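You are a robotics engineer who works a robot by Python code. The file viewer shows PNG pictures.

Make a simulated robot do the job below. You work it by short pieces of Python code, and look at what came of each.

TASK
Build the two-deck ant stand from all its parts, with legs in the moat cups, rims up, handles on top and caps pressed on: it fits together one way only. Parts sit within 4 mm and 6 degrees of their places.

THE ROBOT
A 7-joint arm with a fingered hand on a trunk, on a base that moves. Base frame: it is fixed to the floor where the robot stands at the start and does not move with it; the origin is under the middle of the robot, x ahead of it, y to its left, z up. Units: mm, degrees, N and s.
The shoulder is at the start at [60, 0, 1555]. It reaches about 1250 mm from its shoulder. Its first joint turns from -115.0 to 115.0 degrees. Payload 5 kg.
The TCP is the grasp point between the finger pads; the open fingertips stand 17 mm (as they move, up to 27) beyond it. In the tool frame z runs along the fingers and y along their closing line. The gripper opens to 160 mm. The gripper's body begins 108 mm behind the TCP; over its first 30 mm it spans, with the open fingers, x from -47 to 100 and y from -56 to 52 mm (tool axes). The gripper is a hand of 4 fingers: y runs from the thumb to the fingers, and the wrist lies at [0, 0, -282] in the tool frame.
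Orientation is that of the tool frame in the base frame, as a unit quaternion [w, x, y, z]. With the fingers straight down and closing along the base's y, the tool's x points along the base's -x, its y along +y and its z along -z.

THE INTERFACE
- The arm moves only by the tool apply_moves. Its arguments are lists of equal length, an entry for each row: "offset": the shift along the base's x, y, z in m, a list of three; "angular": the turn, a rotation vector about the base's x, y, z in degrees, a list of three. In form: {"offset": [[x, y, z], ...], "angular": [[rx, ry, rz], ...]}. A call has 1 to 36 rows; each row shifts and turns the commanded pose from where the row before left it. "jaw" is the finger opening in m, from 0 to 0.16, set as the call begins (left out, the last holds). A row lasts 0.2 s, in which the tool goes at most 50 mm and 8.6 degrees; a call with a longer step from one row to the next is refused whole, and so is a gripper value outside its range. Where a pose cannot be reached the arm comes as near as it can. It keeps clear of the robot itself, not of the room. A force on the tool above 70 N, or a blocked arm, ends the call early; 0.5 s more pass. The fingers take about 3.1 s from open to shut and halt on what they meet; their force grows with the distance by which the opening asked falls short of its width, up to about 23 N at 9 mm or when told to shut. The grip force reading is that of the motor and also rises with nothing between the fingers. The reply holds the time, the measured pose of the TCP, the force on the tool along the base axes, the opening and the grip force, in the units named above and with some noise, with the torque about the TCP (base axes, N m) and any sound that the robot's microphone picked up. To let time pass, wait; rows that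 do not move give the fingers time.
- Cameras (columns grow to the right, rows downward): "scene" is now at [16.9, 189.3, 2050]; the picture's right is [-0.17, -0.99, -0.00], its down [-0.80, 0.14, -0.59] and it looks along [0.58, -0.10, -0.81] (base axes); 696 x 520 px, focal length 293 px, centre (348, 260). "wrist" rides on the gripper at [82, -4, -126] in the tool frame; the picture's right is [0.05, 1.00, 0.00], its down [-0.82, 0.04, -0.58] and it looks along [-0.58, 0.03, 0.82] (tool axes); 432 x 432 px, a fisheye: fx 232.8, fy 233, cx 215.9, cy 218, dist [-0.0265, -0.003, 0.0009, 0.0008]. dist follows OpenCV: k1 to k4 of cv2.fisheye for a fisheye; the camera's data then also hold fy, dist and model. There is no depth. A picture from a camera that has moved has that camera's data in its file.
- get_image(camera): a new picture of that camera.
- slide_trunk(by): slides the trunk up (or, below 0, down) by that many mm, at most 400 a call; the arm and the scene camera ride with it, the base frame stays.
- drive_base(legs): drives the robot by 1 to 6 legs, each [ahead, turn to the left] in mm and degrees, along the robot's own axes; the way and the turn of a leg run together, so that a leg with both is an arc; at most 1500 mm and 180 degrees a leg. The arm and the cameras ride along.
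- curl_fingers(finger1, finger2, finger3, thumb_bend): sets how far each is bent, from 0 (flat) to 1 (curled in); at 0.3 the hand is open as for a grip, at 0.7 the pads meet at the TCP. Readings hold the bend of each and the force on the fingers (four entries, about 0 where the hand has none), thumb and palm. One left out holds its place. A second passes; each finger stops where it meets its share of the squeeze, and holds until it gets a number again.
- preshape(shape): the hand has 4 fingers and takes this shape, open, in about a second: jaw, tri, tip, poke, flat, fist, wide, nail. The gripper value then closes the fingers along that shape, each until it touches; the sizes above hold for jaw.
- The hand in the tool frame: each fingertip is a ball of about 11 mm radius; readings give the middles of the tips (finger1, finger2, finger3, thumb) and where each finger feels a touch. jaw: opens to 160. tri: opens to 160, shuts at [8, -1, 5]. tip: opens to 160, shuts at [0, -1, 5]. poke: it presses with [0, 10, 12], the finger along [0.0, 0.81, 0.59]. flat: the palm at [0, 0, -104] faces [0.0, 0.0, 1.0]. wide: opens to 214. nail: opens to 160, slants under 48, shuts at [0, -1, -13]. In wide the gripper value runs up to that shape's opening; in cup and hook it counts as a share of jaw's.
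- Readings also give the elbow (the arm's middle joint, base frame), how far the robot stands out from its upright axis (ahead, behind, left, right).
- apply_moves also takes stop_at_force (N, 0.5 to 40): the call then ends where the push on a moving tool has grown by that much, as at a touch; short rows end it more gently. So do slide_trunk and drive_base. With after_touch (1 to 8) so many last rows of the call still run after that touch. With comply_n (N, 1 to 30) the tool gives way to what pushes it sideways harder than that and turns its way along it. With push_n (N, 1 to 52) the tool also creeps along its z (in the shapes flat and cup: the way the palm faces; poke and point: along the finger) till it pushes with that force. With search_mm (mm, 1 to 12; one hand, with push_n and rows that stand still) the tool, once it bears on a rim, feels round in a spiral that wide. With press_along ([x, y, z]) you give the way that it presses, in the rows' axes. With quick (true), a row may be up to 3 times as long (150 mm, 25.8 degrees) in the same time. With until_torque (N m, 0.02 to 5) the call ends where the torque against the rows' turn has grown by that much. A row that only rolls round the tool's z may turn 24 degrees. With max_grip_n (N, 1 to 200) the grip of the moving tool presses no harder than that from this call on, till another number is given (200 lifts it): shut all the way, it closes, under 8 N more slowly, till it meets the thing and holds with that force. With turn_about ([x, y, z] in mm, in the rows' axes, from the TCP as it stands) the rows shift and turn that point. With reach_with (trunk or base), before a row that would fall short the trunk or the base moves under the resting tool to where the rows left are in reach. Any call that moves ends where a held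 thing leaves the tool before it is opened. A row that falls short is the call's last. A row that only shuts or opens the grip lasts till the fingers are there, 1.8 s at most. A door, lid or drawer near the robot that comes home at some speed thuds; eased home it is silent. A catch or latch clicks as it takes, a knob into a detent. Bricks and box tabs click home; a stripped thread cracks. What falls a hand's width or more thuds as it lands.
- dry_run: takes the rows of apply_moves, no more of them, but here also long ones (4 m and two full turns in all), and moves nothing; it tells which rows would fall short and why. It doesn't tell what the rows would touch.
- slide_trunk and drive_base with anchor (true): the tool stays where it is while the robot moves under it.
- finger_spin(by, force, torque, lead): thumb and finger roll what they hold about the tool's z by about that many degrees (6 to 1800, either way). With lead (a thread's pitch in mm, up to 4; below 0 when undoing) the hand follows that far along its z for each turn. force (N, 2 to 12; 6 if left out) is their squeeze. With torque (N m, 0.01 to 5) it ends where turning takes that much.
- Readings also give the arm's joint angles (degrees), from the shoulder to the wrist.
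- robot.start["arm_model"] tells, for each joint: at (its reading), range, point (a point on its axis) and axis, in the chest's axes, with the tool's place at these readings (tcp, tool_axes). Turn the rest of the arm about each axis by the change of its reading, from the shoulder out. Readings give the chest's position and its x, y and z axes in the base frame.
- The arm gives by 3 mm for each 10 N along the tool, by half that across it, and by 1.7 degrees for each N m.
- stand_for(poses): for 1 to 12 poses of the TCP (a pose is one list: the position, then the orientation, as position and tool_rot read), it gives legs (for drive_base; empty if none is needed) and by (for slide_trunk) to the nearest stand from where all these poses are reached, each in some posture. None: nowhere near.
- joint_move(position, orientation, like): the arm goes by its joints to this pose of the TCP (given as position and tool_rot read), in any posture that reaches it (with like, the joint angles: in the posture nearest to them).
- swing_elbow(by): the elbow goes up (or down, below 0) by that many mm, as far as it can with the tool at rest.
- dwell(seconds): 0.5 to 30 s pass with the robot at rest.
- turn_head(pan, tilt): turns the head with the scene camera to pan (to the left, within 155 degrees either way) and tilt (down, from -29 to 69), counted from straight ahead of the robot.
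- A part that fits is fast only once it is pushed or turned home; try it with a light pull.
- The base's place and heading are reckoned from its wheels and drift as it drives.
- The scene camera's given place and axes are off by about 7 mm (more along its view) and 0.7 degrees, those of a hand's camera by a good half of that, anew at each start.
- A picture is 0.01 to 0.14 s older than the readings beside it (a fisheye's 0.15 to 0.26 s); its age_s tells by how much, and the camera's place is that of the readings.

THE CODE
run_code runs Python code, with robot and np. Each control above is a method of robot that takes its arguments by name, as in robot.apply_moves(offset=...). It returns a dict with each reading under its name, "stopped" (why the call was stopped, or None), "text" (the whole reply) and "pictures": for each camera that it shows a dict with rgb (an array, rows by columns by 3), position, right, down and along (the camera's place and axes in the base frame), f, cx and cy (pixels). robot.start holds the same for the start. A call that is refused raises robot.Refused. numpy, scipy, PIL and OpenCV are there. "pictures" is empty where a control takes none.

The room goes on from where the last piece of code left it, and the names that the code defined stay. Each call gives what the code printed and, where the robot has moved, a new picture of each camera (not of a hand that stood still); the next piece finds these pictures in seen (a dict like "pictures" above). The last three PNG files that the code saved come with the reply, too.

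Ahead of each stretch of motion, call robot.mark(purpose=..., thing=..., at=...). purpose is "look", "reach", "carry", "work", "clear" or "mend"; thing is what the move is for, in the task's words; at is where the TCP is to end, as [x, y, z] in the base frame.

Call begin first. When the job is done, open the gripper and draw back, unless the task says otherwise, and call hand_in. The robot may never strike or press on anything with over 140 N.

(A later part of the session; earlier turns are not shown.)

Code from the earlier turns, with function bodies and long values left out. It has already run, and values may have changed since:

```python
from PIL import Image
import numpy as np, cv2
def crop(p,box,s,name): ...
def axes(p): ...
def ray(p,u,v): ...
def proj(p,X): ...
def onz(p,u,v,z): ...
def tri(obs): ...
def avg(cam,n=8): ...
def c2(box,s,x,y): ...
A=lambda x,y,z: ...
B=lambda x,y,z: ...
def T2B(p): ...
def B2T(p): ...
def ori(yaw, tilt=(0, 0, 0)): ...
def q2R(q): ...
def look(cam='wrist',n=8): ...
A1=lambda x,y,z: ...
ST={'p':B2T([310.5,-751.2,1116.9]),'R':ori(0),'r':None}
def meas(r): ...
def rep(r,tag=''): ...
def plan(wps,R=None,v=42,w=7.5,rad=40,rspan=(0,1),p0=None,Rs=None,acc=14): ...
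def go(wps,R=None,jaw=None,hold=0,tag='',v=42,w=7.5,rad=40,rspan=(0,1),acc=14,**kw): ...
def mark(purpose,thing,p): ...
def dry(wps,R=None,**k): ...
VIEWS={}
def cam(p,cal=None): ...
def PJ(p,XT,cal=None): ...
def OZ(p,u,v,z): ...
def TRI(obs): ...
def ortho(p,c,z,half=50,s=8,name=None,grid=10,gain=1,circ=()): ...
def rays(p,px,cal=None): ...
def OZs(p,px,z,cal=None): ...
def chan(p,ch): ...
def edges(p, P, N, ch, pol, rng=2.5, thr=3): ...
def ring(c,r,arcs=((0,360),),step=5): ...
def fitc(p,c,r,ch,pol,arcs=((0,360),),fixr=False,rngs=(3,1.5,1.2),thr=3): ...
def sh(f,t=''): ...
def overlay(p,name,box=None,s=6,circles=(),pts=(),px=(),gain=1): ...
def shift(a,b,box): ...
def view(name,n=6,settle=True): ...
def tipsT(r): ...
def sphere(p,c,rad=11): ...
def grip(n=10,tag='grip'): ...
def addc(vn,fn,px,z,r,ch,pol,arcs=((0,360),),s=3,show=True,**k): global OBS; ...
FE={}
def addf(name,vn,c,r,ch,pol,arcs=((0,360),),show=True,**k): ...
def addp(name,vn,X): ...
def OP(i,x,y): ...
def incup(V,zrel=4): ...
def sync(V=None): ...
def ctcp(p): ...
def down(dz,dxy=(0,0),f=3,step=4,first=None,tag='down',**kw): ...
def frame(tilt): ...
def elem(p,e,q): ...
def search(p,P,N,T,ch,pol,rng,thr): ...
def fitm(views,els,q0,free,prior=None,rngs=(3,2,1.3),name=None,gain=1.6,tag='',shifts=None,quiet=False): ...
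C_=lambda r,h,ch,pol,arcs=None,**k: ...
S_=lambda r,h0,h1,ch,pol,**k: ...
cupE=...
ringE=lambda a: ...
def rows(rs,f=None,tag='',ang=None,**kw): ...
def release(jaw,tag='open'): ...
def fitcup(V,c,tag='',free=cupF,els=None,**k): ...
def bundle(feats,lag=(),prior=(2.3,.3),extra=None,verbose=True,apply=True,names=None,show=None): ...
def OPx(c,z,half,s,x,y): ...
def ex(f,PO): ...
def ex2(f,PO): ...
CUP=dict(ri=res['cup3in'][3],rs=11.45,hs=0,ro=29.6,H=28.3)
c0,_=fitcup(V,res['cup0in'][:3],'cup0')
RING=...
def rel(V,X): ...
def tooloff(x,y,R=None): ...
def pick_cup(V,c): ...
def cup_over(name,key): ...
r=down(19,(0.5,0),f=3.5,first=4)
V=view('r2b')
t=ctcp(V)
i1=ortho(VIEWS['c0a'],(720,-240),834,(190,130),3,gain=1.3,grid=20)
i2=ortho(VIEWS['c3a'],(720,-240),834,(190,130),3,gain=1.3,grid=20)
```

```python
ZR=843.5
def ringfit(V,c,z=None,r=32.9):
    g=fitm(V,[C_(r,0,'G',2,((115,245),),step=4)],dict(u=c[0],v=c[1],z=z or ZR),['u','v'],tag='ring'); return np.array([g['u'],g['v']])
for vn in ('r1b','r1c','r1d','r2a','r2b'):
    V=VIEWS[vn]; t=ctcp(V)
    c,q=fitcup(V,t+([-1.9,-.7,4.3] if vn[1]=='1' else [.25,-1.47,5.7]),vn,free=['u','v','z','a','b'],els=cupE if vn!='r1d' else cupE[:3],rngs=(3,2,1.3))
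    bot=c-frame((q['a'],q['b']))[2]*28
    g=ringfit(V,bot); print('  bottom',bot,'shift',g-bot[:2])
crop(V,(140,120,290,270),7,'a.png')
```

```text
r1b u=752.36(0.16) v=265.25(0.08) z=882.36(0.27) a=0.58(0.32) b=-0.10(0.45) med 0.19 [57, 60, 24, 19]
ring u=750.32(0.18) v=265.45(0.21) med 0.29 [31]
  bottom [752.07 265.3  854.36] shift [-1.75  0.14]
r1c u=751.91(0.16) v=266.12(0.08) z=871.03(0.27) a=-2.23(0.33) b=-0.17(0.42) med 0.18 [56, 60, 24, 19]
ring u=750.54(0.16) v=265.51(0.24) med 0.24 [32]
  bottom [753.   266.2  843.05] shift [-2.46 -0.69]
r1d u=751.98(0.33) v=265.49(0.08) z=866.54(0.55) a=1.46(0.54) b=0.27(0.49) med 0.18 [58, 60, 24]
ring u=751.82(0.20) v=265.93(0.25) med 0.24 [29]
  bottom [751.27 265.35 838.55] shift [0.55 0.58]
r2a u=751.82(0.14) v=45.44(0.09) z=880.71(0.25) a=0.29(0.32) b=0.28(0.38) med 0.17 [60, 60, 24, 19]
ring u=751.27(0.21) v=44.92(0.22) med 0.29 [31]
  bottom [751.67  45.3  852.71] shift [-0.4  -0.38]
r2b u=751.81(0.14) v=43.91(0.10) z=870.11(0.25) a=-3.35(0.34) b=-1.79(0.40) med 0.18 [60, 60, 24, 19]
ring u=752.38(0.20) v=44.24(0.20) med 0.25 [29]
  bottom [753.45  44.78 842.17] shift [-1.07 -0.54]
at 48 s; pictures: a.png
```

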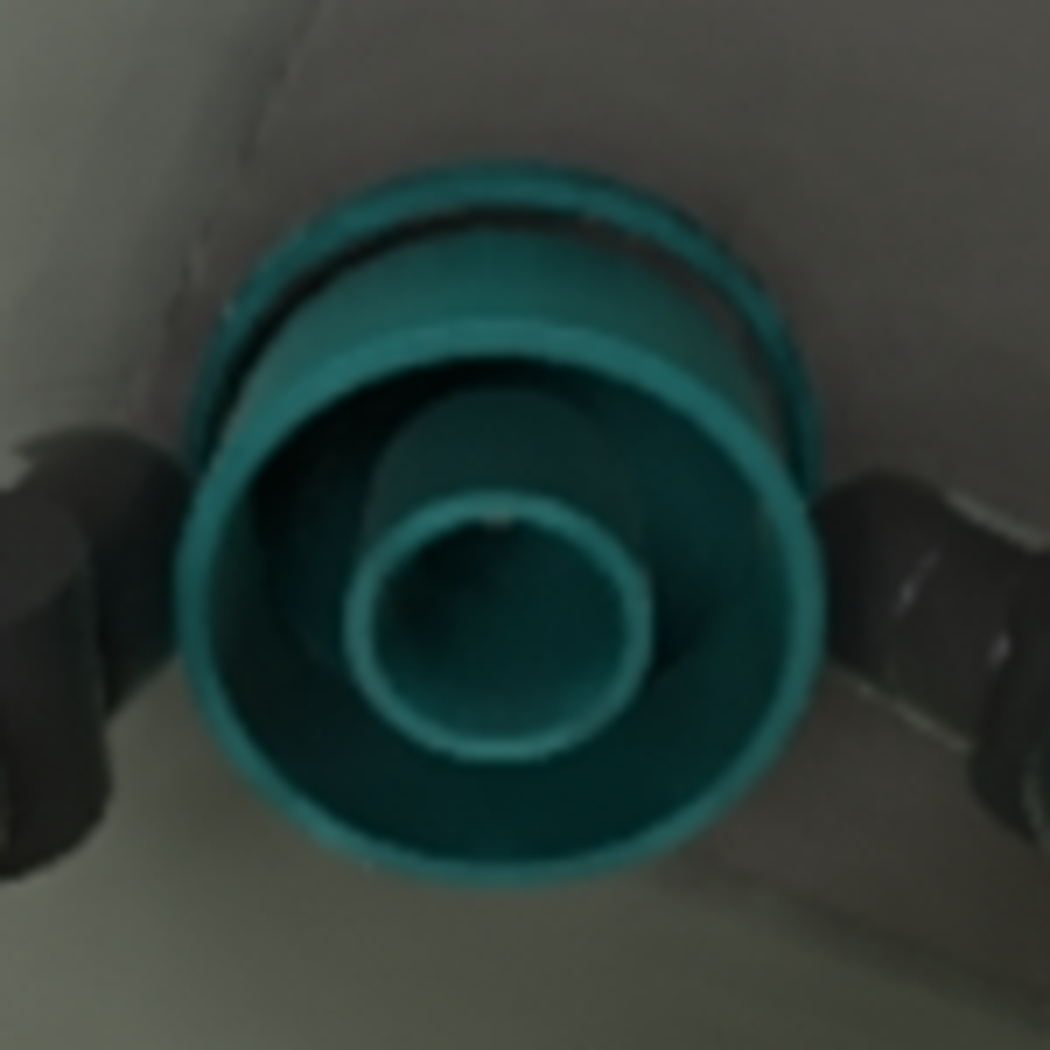

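```python
r=rows([[-0.6,-0.3,1.3],[-0.8,-0.4,0]]+[[0,0,-3]]*4,f=3.5)
V=view('r2c'); rep(V['r']); t=ctcp(V)
c,q=fitcup(V,t+[0.3,-1.4,5.6],'cup',free=['u','v','z','a','b']); crop(V,(140,120,290,270),7,'a.png')
```

```text
t 49.4 stop stopped in row 6: the force on the tool changed by as much as was asked; the commanded pose now lies on the row's line, as far along as the tool got | pos [751.12  45.34 860.5 ] cmd [750.76  44.63 860.5 ] rerr [ 0.15 -0.07  0.09] | F [-1.06  0.17  0.6 ] M [ 16. -27.   0.] | w 54.6 g 10.2 [0.0, 10.4, 0.1, 0.0, 10.1, 0.1]
    ['touch: [-, [-1.3, 30.1, 5.9], -, [-2.4, -31.1, 3.5]]', "joints allow a turn about the tool's z of: [80.0, -300.0]", "stopped in row 6: the force on the tool changed by as much as was asked; the commanded pose now lies on the row's line, as far along as the tool got"]
 t 49.9 stop None | pos [751.22  45.36 860.5 ] cmd [750.76  44.63 860.5 ] rerr [ 0.15 -0.07  0.09] | F [-0.18 -0.55  0.7 ] M [-14.  17. -10.] | w 54.6 g 10.2 [0.0, 10.3, 0.0, 0.0, 10.1, 0.0]
    ['mean force: [-0.08, 0.07, 0.66]', 'touch: [-, [-1.4, 30.3, 5.8], -, [-1.4, -29.2, 4.0]]']
cup u=750.98(0.24) v=43.42(0.13) z=865.95(0.43) a=0.94(0.46) b=0.51(0.44) med 0.17 [60, 60, 24]
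at 50 s; pictures: scene, wrist, a.png
```

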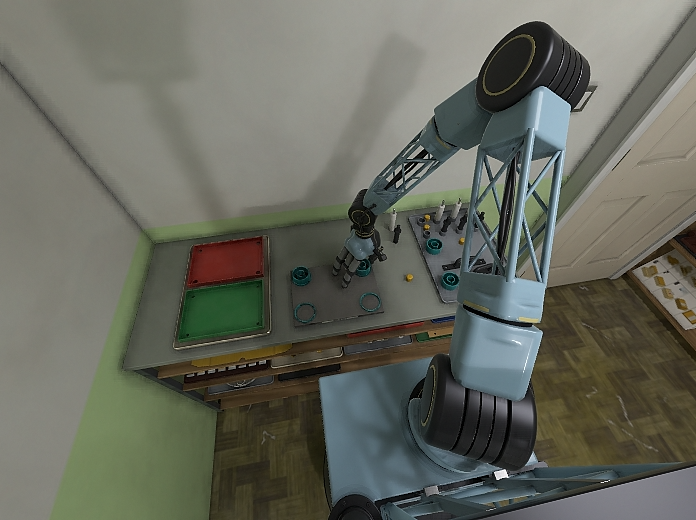

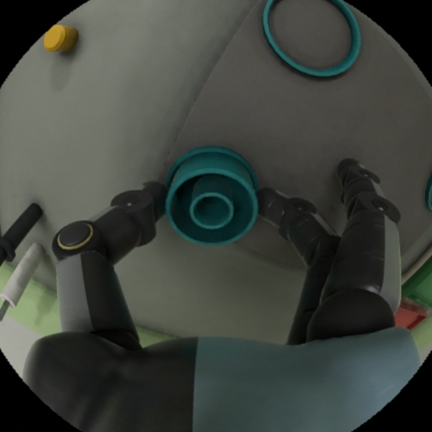

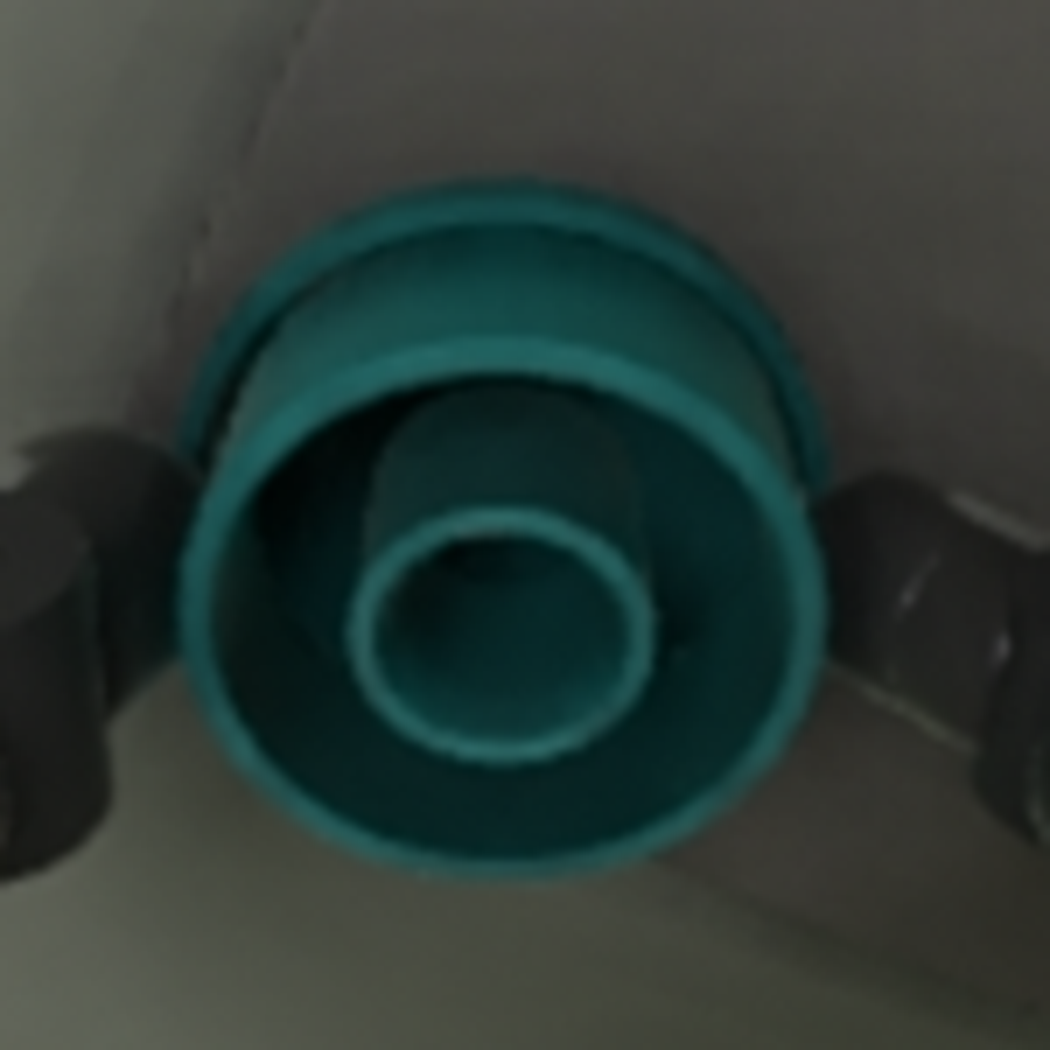

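```python
mark('clear','moat cup',ST['p']+[0,0,50])
release(74)
mark('reach','moat cup',[642,-251,850])
p=ST['p']
r=go([p+[0,0,65],[642,-251.5,935],[642,-251.5,898]],R=ori(-40),rad=50,rspan=(.1,.92),w=8)
V=view('c1a'); crop(V,(0,0,432,432),3,'a.png')
c1,_=fitcup(V,(642.3,-251,853.3),'cup1',rngs=(4,2.5,1.3)); print(ctcp(V),V['tcp'],ST['p'])
```

```text
open t 51.6 stop None | pos [751.22  45.36 860.3 ] cmd [750.76  44.63 860.5 ] rerr [ 0.15 -0.07  0.09] | F [-0.73  0.04 -0.1 ] M [0. 0. 0.] | w 73.3 g 0.2 [0.0, 0.1, 0.1, 0.1, 0.0, 0.0]
    ['mean force: [-0.13, 0.06, 0.48]', "joints allow a turn about the tool's z of: [80.0, -300.0]"]
 t 54.7 stop None | pos [ 644.5  -250.44  896.3 ] cmd [ 642.  -251.5  898. ] rerr [ 0.    0.   -0.02] | F [-0.18  0.78  0.3 ] M [-41.   1.  10.] | w 73.4 g 0.1 [0.0, 0.0, 0.0, 0.1, 0.0, 0.0]
    ["joints allow a turn about the tool's z of: [50.0, -340.0]"]
cup1 u=641.99(0.18) v=-250.23(0.15) z=853.28(0.43) med 0.18 [60, 60, 24]
[ 643.76 -251.99  896.72] [ 644.25 -250.7   896.4 ] [ 642.  -251.5  898. ]
at 55 s; pictures: scene, wrist, a.png
```

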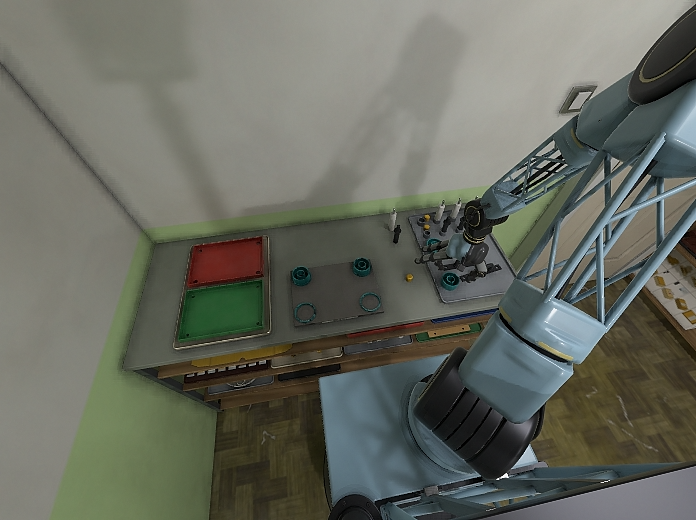

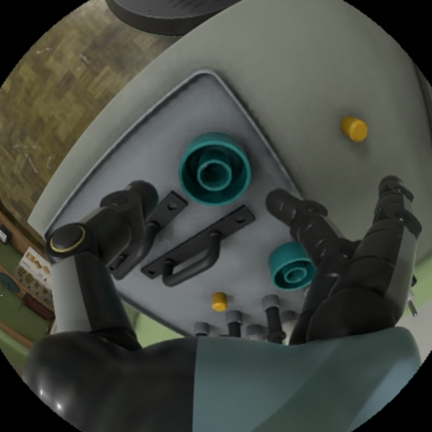

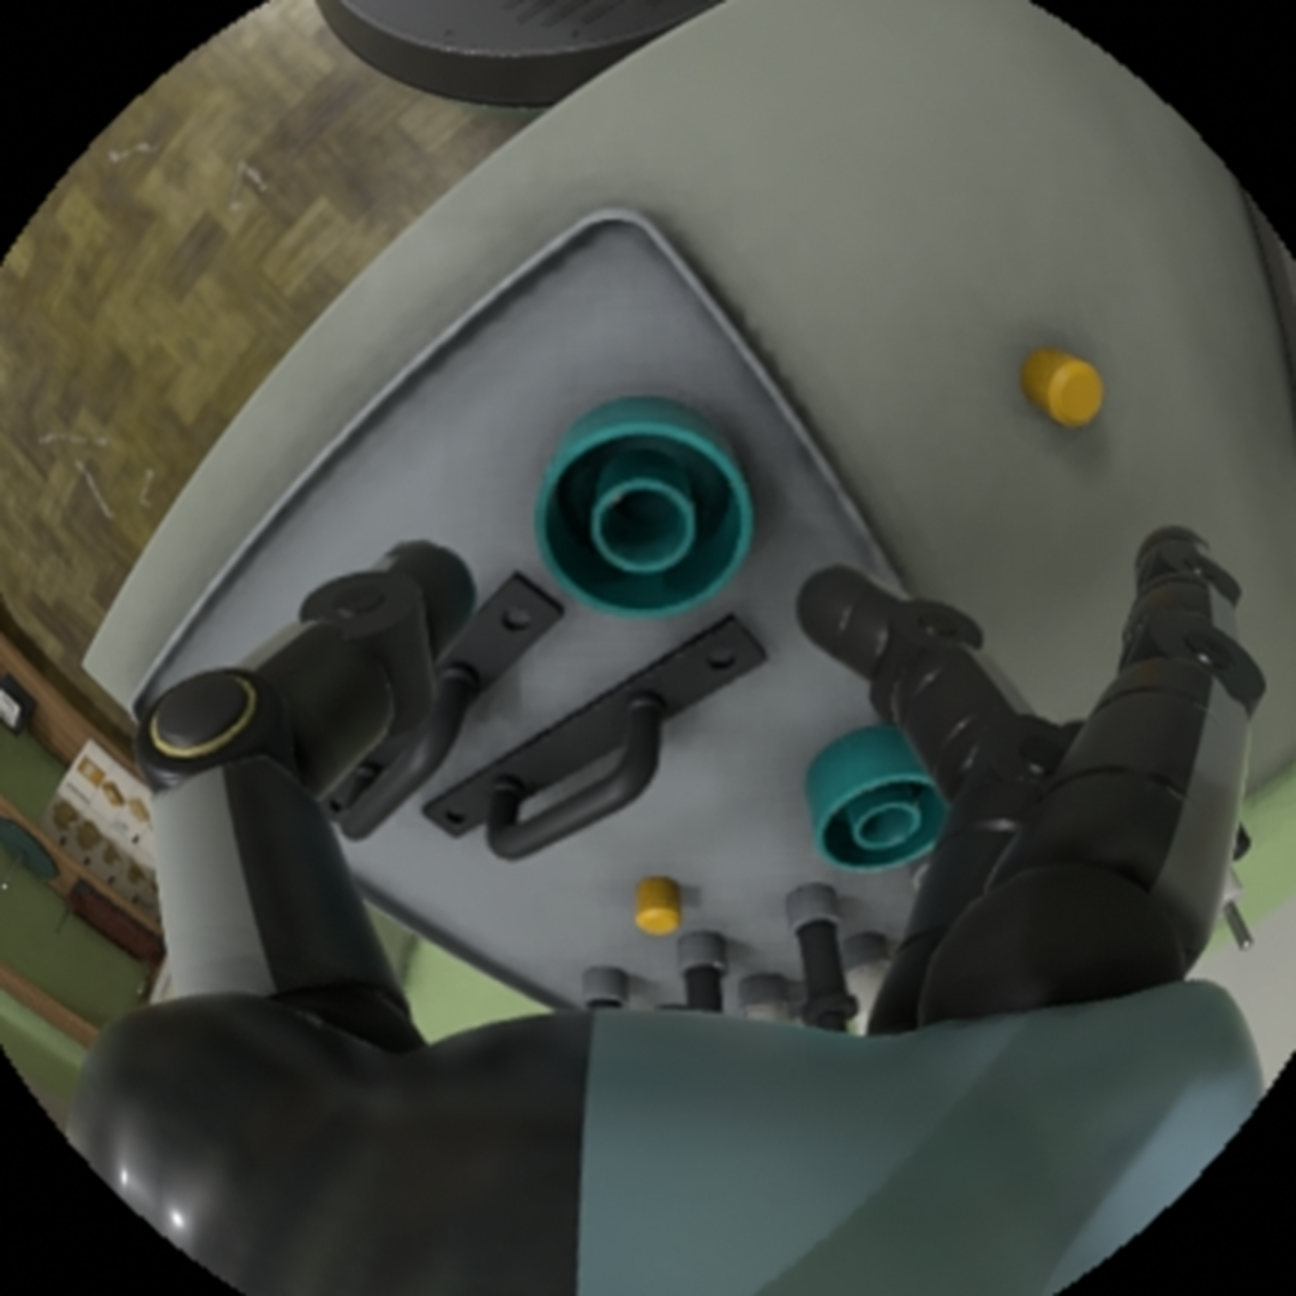

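```python
addf('cup1in','c1a',c1,26.5,'G',1); addf('cup1s','c1a',c1,11.4,'G',1)
for k,q_ in dict(hB2=(517,616),hA2=(721,657),hA1=(455,817)).items(): addp(k,'c1a',OZ(V,*c2((0,0),3,*q_),828.6))
for vn in ('r2a','r2b','r2c'): addf('rNR',vn,(612,44.6,841),33.3,'G',2)
addf('rFR','r2a',(752,45,841),33.1,'G',2,((140,270),))
def ex2(f,PO):
    V_=VIEWS['r1a']
    return ex(f,PO)+[(f['pinch'][3]-f['cup3in'][3])/.1,(f['pinch'][1]-ctcp(V_)[1]+1.1)/.8]
res=bundle(FE,lag=('c3a',),extra=ex2,show=['pinch','rFL','rFR','rNL','rNR','cup0in','cup1in','cup3in','cup3s','cup3out','hA1','hA2','hB1','hB2'])
CUP['ri']=res['cup3in'][3]; CUP['rs']=res['cup3s'][3]+.05; CUP['ro']=res['cup3out'][3]-.15
c1,_=fitcup(V,(642.3,-251,853.3),'cup1')
for vn in ('r1b','r1c','r2a','r2b'):
    V_=VIEWS[vn]; t=ctcp(V_)
    c,q=fitcup(V_,t+([-1.9,-.7,4.3] if vn[1]=='1' else [.25,-1.47,5.7]),vn,free=['u','v','z','a','b'],els=cupE,rngs=(3,2,1.3),quiet=True)
    bot=c-frame((q['a'],q['b']))[2]*28
    g=ringfit(V_,bot); print(vn,'  bottom',bot,'shift',g-bot[:2])
```

```text
c1a cup1in [641.91, -250.19, 853.28] r 26.53 rms 0.13 n 72
c1a cup1s [642.16, -250.31, 853.28] r 11.47 rms 0.23 n 68
r2a rNR [611.89, 45.09, 841.0] r 33.62 rms 0.19 n 49
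r2b rNR [613.0, 44.57, 841.0] r 33.61 rms 0.21 n 48
r2c rNR [612.34, 43.55, 841.0] r 33.65 rms 0.22 n 51
r2a rFR [750.69, 44.69, 841.0] r 31.97 rms 0.27 n 20
cost 109.6 dt [ 1.69  2.79 -2.64] [0.68 0.87 0.96] dr [-0.19  0.29  0.04] [0.11 0.1  0.07] dt in bench axes at yaw0 [0.66 1.73 3.76]
   pinch [771.44 255.13 953.51  26.56] [0.91 0.64 1.35 0.14]
   rFL [752.36 265.78 840.74  33.3 ] [0.79 0.63 1.1  0.13]
   rFR [752.84  45.49 840.77  33.17] [0.77 0.67 1.09 0.11]
   rNL [612.58 265.83 840.7   33.04] [0.83 0.66 1.1  0.14]
   rNR [612.52  45.09 840.91  33.62] [0.83 0.68 1.09 0.12]
   cup0in [ 621.71 -117.32  850.05   26.56] [0.86 0.75 1.57 0.15]
   cup1in [ 642.98 -250.51  853.43   26.56] [0.77 0.65 1.07 0.08]
   cup3in [ 781.95 -427.53  853.45   26.56] [0.85 0.69 1.08 0.09]
   cup3s [ 781.94 -427.51  853.81   11.41] [0.87 0.7  1.14 0.07]
   cup3out [ 782.08 -427.55  853.15   29.78] [0.88 0.7  1.12 0.16]
   hA1 [ 710.87 -406.13  828.47] [0.82 0.7  1.04]
   hA2 [ 708.8  -266.11  828.45] [0.88 0.7  1.04]
   hB1 [ 675.04 -450.71  828.47] [0.84 0.71 1.04]
   hB2 [ 653.43 -312.39  828.38] [0.8  0.69 1.04]
  shifts {'c0a': [-0.4, -0.3, -0.3], 'c1a': [0.0, -0.1, 0.1], 'c3a': [-0.2, 1.2, -0.2], 'c3c': [-0.0, -0.2, 0.4], 'c3d': [-0.3, 0.4, -0.5], 'c3g': [0.7, 0.1, -0.2], 'r1a': [0.4, 0.3, -0.8], 'r1b': [-0.1, -0.1, 0.7], 'r1c': [0.1, -0.5, 0.3], 'r1d': [0.3, -0.1, 0.5], 'r2a': [0.2, -0.6, 0.0], 'r2b': [-0.7, -0.1, -0.1], 'r2c': [-0.2, 0.7, -0.1]}
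cup1 u=642.91(0.18) v=-250.29(0.15) z=853.41(0.42) med 0.17 [60, 60, 24]
ring u=751.08(0.18) v=265.98(0.21) med 0.30 [31]
r1b   bottom [752.79 265.84 854.5 ] shift [-1.71  0.15]
ring u=751.26(0.16) v=266.04(0.24) med 0.24 [32]
r1c   bottom [753.75 266.75 843.15] shift [-2.49 -0.71]
ring u=751.71(0.21) v=45.72(0.22) med 0.31 [31]
r2a   bottom [752.12  46.11 852.83] shift [-0.41 -0.39]
ring u=752.80(0.19) v=45.04(0.20) med 0.28 [30]
r2b   bottom [753.88  45.6  842.29] shift [-1.07 -0.56]
at 55 s; pictures: none, as the robot has not moved
```

```python
RING=dict(FL=np.array([751.9,265.6,ZR]),FR=np.array([752.0,45.3,ZR]),NL=np.array([613.0,265.7,ZR]),NR=np.array([613.1,45.2,ZR]))
def pick_cup(V,c,dz=-4.5):
    tgt=rel(V,c)+[0,0,dz]+tooloff(0,0.8)
    go([tgt],v=30,acc=10,tag='down'); 
    return grip(10)
def cup_over(name,key,dz=4.5):
    V=view(name); t=ctcp(V)
    c,q=fitcup(V,t+[0,0,dz]+tooloff(0,-.8),'cup',free=['u','v','z','a','b'],els=cupE,rngs=(4,2.5,1.3))
    bot=c-frame((q['a'],q['b']))[2]*28
    g=ringfit(V,RING[key]); d=g-bot[:2]+tooloff(.3,0)[:2]; print('rel',c-t,'bottom',bot,'shift',d,'prior shift',RING[key][:2]-bot[:2],'cam-cmd',t-ST['p'],'read-cmd',V['tcp']-ST['p'])
    overlay(V,'a.png',(150,110,280,260),7,circles=[(c,29.6),(bot,29.6),((*g,ZR),32.9)],gain=1.5)
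    return d
mark('reach','moat cup',[643,-250,850])
r=pick_cup(V,c1,-3)
if r['grasp_force']>5 and r['width']>50:
    tgt=np.r_[RING['NL'][:2],879]+tooloff(0,0.8)+[-1,0,0]
    mark('carry','moat cup',tgt-[0,0,15])
    r=go([ST['p']+[0,0,70],tgt+[0,0,40],tgt],rad=40)
    d=cup_over('r3a','NL',3)
```

```text
down t 56.5 stop None | pos [ 641.78 -249.31  850.3 ] cmd [ 641.66 -249.19  851.69] rerr [-0.03 -0.11  0.08] | F [ 0.19 -0.37 -0.6 ] M [-2. 10.  0.] | w 73.4 g 0.1 [0.0, 0.1, 0.0, 0.0, 0.1, 0.0]
    ["joints allow a turn about the tool's z of: [50.0, -340.0]"]
grip t 58.2 stop None | pos [ 641.86 -249.19  850.6 ] cmd [ 641.66 -249.19  851.69] rerr [-0.03 -0.11  0.08] | F [ 1.33 -1.34 -0.1 ] M [-10.  -2.  20.] | w 54.9 g 10.1 [0.1, 8.5, 0.1, 0.0, 8.5, 0.0]
    ['mean force: [0.09, 0.1, 0.09]', 'touch: [-, [1.2, 29.0, 6.2], -, [-0.6, -29.9, 3.6]]', "joints allow a turn about the tool's z of: [50.0, -340.0]"]
    tips [[30.1, 111.8, -4.8], [0.8, 37.1, 6.7], [-30.1, 108.4, -1.5], [-0.5, -40.4, 3.9]]
 t 61.6 stop None | pos [616.43 212.55 918.8 ] cmd [612.51 266.31 879.  ] rerr [ 0.11 -0.03  0.34] | F [-0.23  0.56  0.2 ] M [ 19. -37.  30.] | w 54.8 g 10.2 [0.0, 8.6, 0.0, 0.0, 8.5, 0.0]
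    ['touch: [-, [1.5, 28.5, 6.3], -, [-0.4, -29.9, 3.8]]', 'out of reach, approached as far as the arm can: row 14 (row 14: joint 5, 7 at its end (1 is at the shoulder); short by 12.0 mm and 0.0 degrees)', "joints allow a turn about the tool's z of: [0.0, -360.0]"]
cup u=616.87(0.15) v=212.19(0.12) z=921.76(0.28) a=0.60(0.35) b=-0.53(0.37) med 0.09 [57, 60, 24, 19]
ring u=612.63(0.17) v=266.90(0.25) med 0.19 [32]
rel [-0.34 -0.93  4.02] bottom [616.58 212.45 893.76] shift [-4.18 54.64] prior shift [-3.58 53.25] cam-cmd [  4.69 -53.19  38.74] read-cmd [  3.74 -53.9   39.7 ]
at 62 s; pictures: scene, wrist, a.png
```

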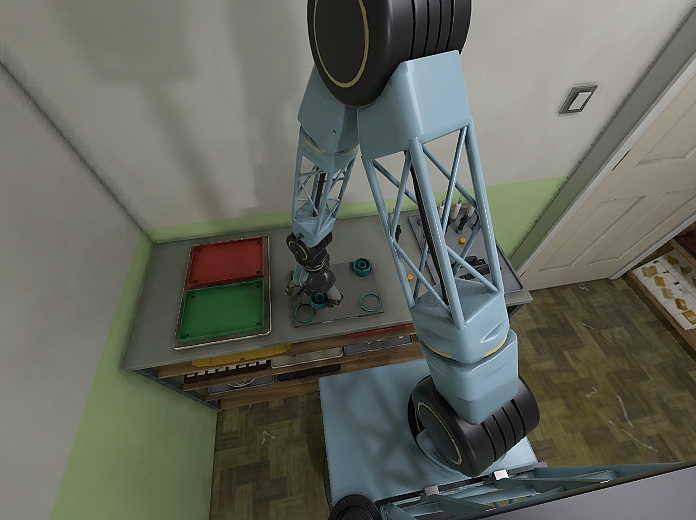

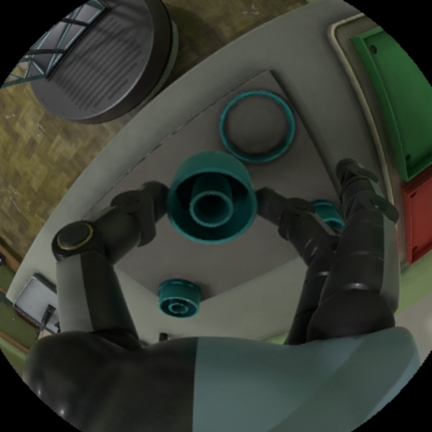

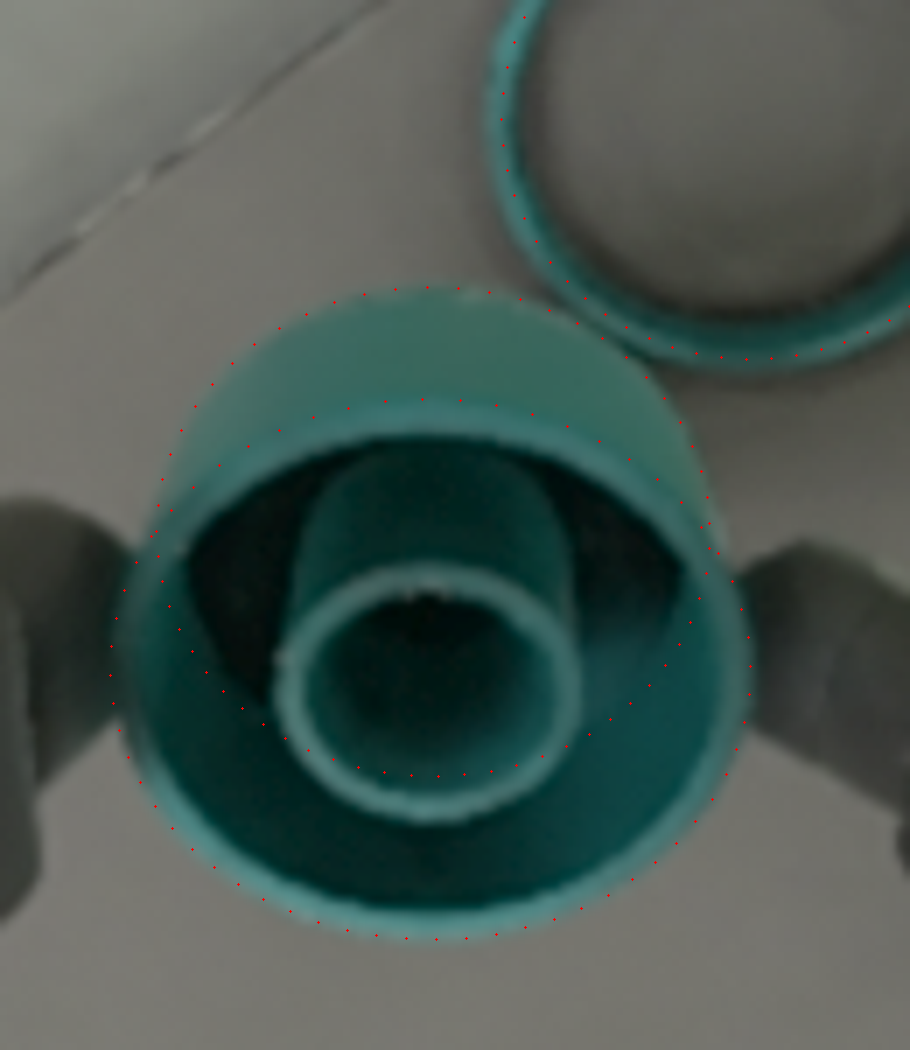

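```python
print(ST['r']['joint angles'])
d=robot.dry_run(offset=[[0,0,0]],angular=[[0,0,0]]); print(d)
print(T2B(tipsT(ST['r']).T).T)
V=VIEWS['r3a']
fitm(V,[C_('r',0,'G',2,step=4)],dict(u=612.6,v=266,z=843.5,r=33),['u','v','r'],tag='NL')
fitm(V,[C_('r',0,'G',2,step=4)],dict(u=612.6,v=266,z=841,r=33),['u','v','r'],tag='NL')
```

```text
[-19.7, 31.3, 9.1, 133.8, 162.9, -15.7, 173.6]
{'stopped': None, 'text': 'every row is in reach\nfingertips at the last pose, as now bent (base frame): [[704.0, 155.0, 914.0], [677.0, 95.0, 912.0], [744.0, 110.0, 915.0], [616.0, 48.0, 914.0]]', 'every row is in reach': '', 'fingertips at the last pose, as now bent (base frame)': [[704.0, 155.0, 914.0], [677.0, 95.0, 912.0], [744.0, 110.0, 915.0], [616.0, 48.0, 914.0]], 'pictures': {}}
[[705.1  152.26 913.1 ]
 [676.88  93.93 912.07]
 [744.48 107.99 916.55]
 [616.34  45.51 914.73]]
NL u=612.65(0.12) v=266.70(0.12) r=32.91(0.08) med 0.18 [89]
NL u=613.40(0.12) v=266.75(0.12) r=33.32(0.08) med 0.17 [89]
at 62 s; pictures: scene, wrist
```

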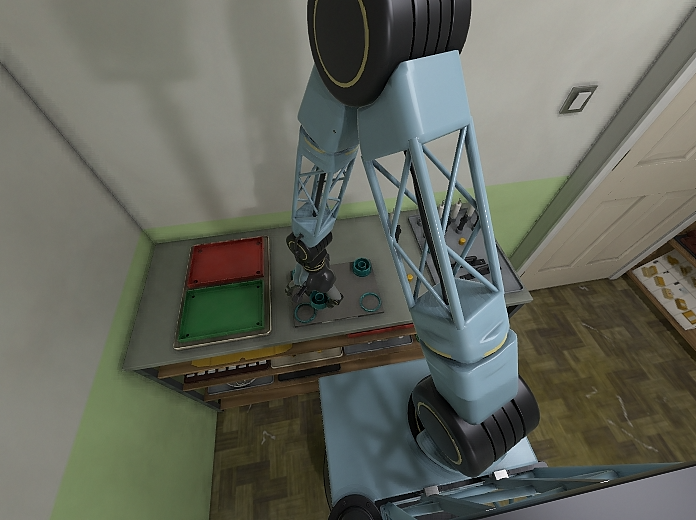

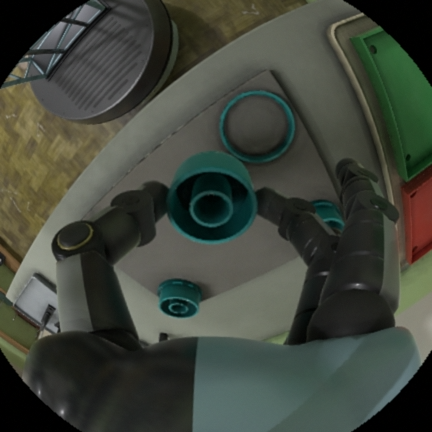

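```python
def go(wps,R=None,jaw=None,hold=0,tag='',v=42,w=7.5,rad=40,rspan=(0,1),acc=14,**kw):
    off,an,pe,Re=plan(wps,R,v,w,rad,rspan,acc=acc)
    assert len(off)+hold<=36, len(off)
    d=robot.dry_run(offset=off,angular=an)['text']
    if not d.startswith('every row is in reach'): raise RuntimeError(d)
    off+=[[0,0,0]]*hold; an+=[[0,0,0]]*hold
    if jaw is not None: kw['jaw']=jaw/1000
    r=robot.apply_moves(offset=off,angular=an,**kw)
    ST['p'],ST['R'],ST['r']=pe,Re,r
    if r['stopped'] or 'out of reach' in r['text']:
        ST['p']=meas(r)[0]; rep(r,tag); raise RuntimeError('move ended early')
    rep(r,tag); return r
ST['p']=np.array([615.9,214.3,918.3])
tgt=np.array([612.3,266.4,879])+tooloff(0,0.8,ori(0))
mark('carry','moat cup',tgt-[0,0,15])
r=go([tgt+[0,0,30],tgt],R=ori(0),rad=25,rspan=(0,.9),v=30,acc=10); print(r['joint angles'])
d=cup_over('r3b','NL',4)
```

```text
t 64.3 stop None | pos [611.24 267.88 878.7 ] cmd [612.3 267.2 879. ] rerr [0.1  0.13 0.4 ] | F [-0.22  0.98 -0.8 ] M [ -2.  10. -10.] | w 54.8 g 9.9 [0.0, 8.5, 0.0, 0.0, 8.5, 0.1]
    ['touch: [-, [1.3, 29.1, 6.5], -, [-0.6, -29.7, 3.4]]', "joints allow a turn about the tool's z of: [30.0, -360.0]"]
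[-21.2, 37.9, 14.1, 129.8, 147.0, -15.5, 154.1]
cup u=612.10(0.16) v=265.58(0.08) z=883.21(0.27) a=1.07(0.29) b=0.04(0.44) med 0.17 [56, 60, 24, 19]
ring u=612.38(0.20) v=265.18(0.28) med 0.17 [26]
rel [ 0.04 -0.94  4.39] bottom [611.58 265.56 855.22] shift [ 0.5  -0.38] prior shift [1.42 0.14] cam-cmd [-0.24 -0.68 -0.17] read-cmd [-1.09  0.36  0.  ]
at 65 s; pictures: scene, wrist, a.png
```

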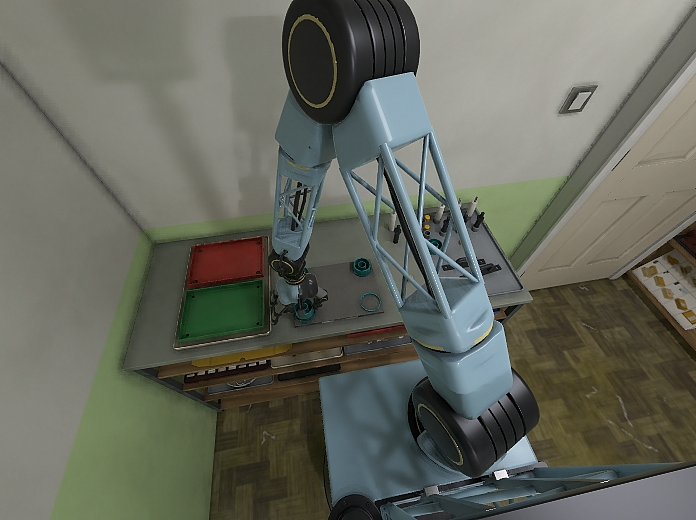

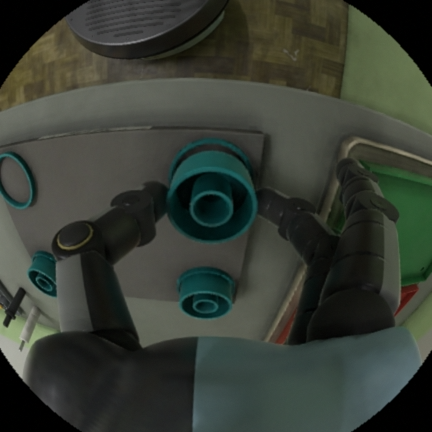

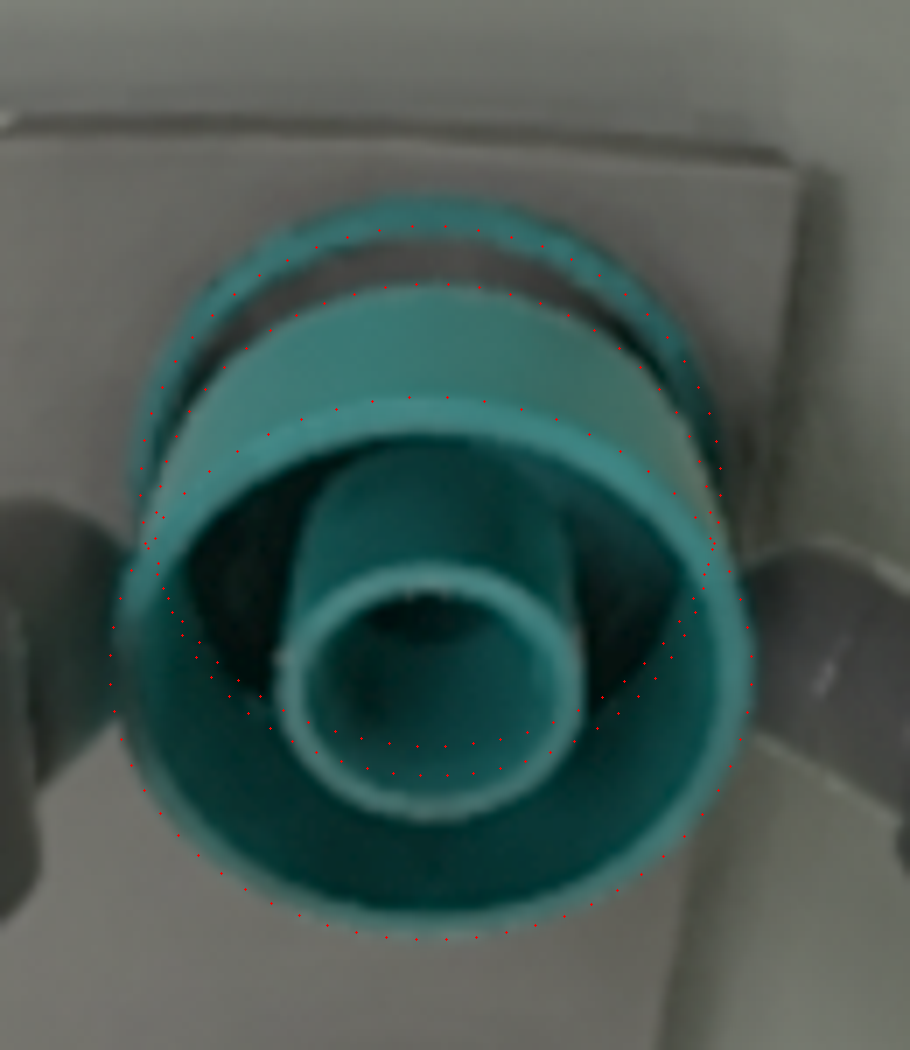

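```python
def seat_cup(dxy,name,dz=4.5):
    r=down(22,dxy,f=3.5,first=4)
    V=view(name); t=ctcp(V)
    c,q=fitcup(V,t+[0,0,dz]+tooloff(0,-.8),'cup',free=['u','v','z','a','b'],rngs=(4,2.5,1.3)); crop(V,(140,120,290,270),7,'a.png'); print(V['r']['mean force'])
    return c,q
c,q=seat_cup((0.0,-0.4),'r3c',4.4)
```

```text
down t 66.6 stop stopped in row 6: the force on the tool changed by as much as was asked; the commanded pose now lies on the row's line, as far along as the tool got | pos [611.85 267.91 860.8 ] cmd [612.3 266.8 860.8] rerr [0.11 0.01 0.4 ] | F [-0.86 -0.71  0.2 ] M [ 23.  36. -20.] | w 54.8 g 10.6 [0.0, 9.2, 0.0, 0.0, 9.6, 0.0]
    ['touch: [-, [1.3, 28.5, 6.1], -, [-1.3, -29.6, 3.6]]', "joints allow a turn about the tool's z of: [30.0, -360.0]", "stopped in row 6: the force on the tool changed by as much as was asked; the commanded pose now lies on the row's line, as far along as the tool got"]
cup u=612.34(0.30) v=265.36(0.08) z=866.75(0.49) a=0.96(0.52) b=0.05(0.49) med 0.17 [57, 60, 24]
[0.13, -0.22, 0.58]
at 67 s; pictures: scene, wrist, a.png
```

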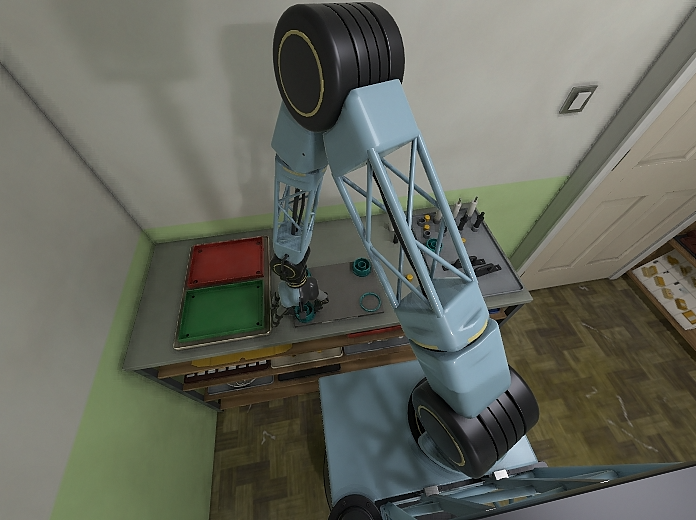

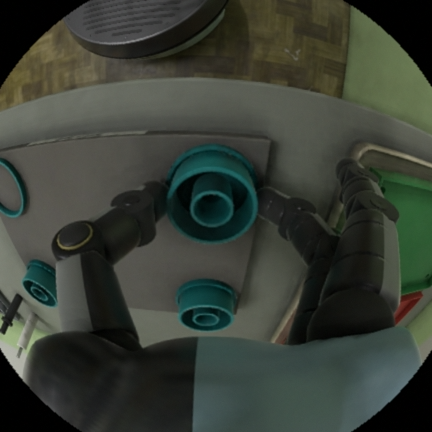

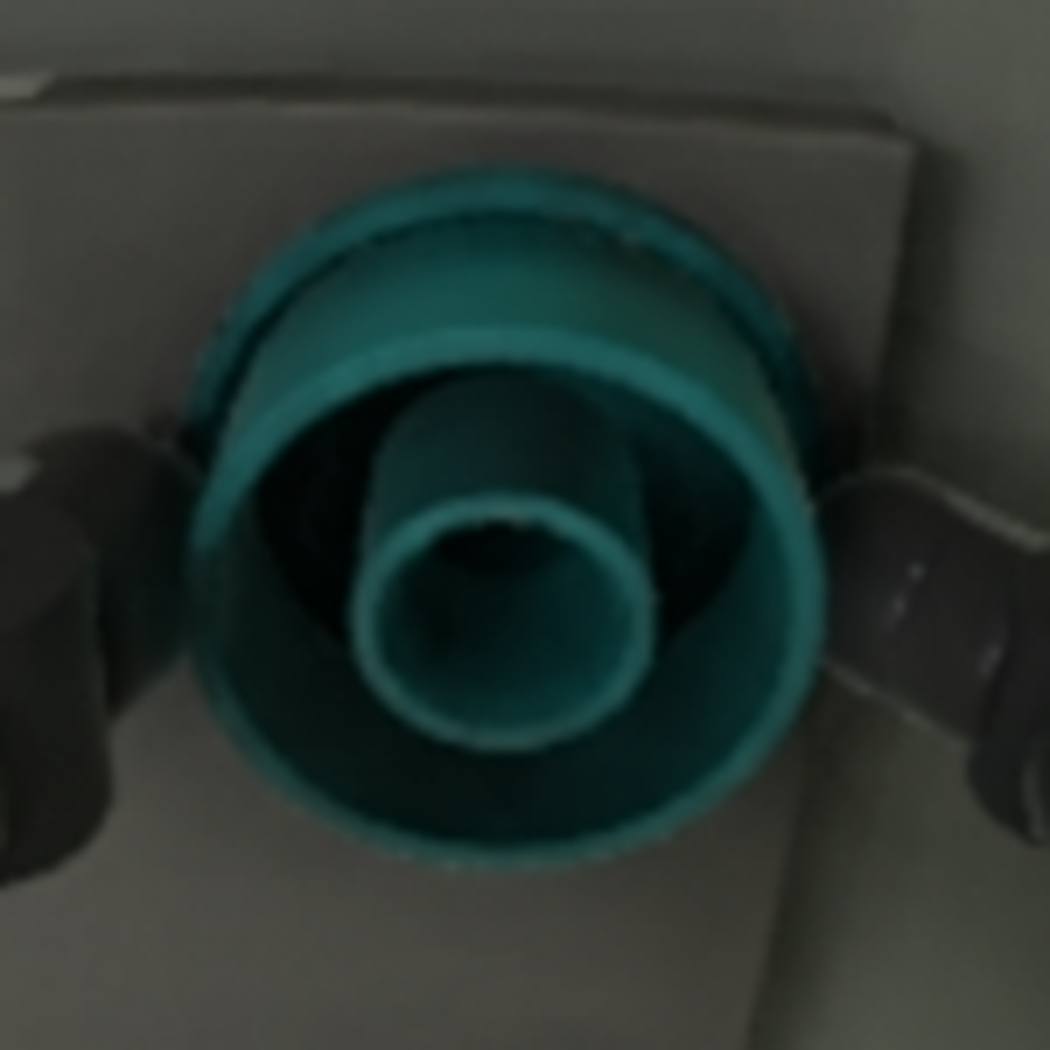

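```python
mark('clear','moat cup',ST['p']+[0,0,50])
release(73)
mark('reach','moat cup',[803,-251,851])
p=ST['p']
r=go([p+[0,0,70],[760,-130,965],[802,-251,960],[802,-251,900]],R=ori(15),rad=50,rspan=(.1,.7),w=8)
V=view('c2a'); crop(V,(0,0,432,432),3,'a.png')
c2_,_=fitcup(V,OZ(V,213,174,853.4),'cup2',rngs=(5,2.5,1.3)); print(ctcp(V),V['tcp'],ST['p'])
ims=[ortho(VIEWS[k],(u,-203),833,(30,25),8,gain=1.3,grid=10) for k,u in (('c1a',640),('c0a',640),('c2a',740))]
Image.fromarray(np.hstack(ims)).save('b.png')
```

```text
open t 68.8 stop None | pos [611.95 267.93 860.8 ] cmd [612.3 266.8 860.8] rerr [0.11 0.01 0.4 ] | F [ 1.1  -0.78  0.4 ] M [-20.  -4. -10.] | w 72.3 g 0.2 [0.1, 0.1, 0.0, 0.0, 0.1, 0.0]
    ['mean force: [-0.19, 0.02, 0.5]', "joints allow a turn about the tool's z of: [30.0, -360.0]"]
 t 73.1 stop None | pos [ 801.67 -250.72  898.7 ] cmd [ 802. -251.  900.] rerr [ 0.11  0.5  -0.02] | F [ 0.88  0.2  -1.3 ] M [ 16. -27. -10.] | w 72.3 g 0.0 [0.1, 0.0, 0.1, 0.1, 0.0, 0.0]
    ["joints allow a turn about the tool's z of: [100.0, -280.0]"]
cup2 u=803.10(0.21) v=-249.44(0.10) z=854.52(0.42) med 0.09 [60, 60, 24]
[ 801.97 -251.34  900.07] [ 801.62 -250.53  899.1 ] [ 802. -251.  900.]
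at 74 s; pictures: scene, wrist, a.png, b.png
```

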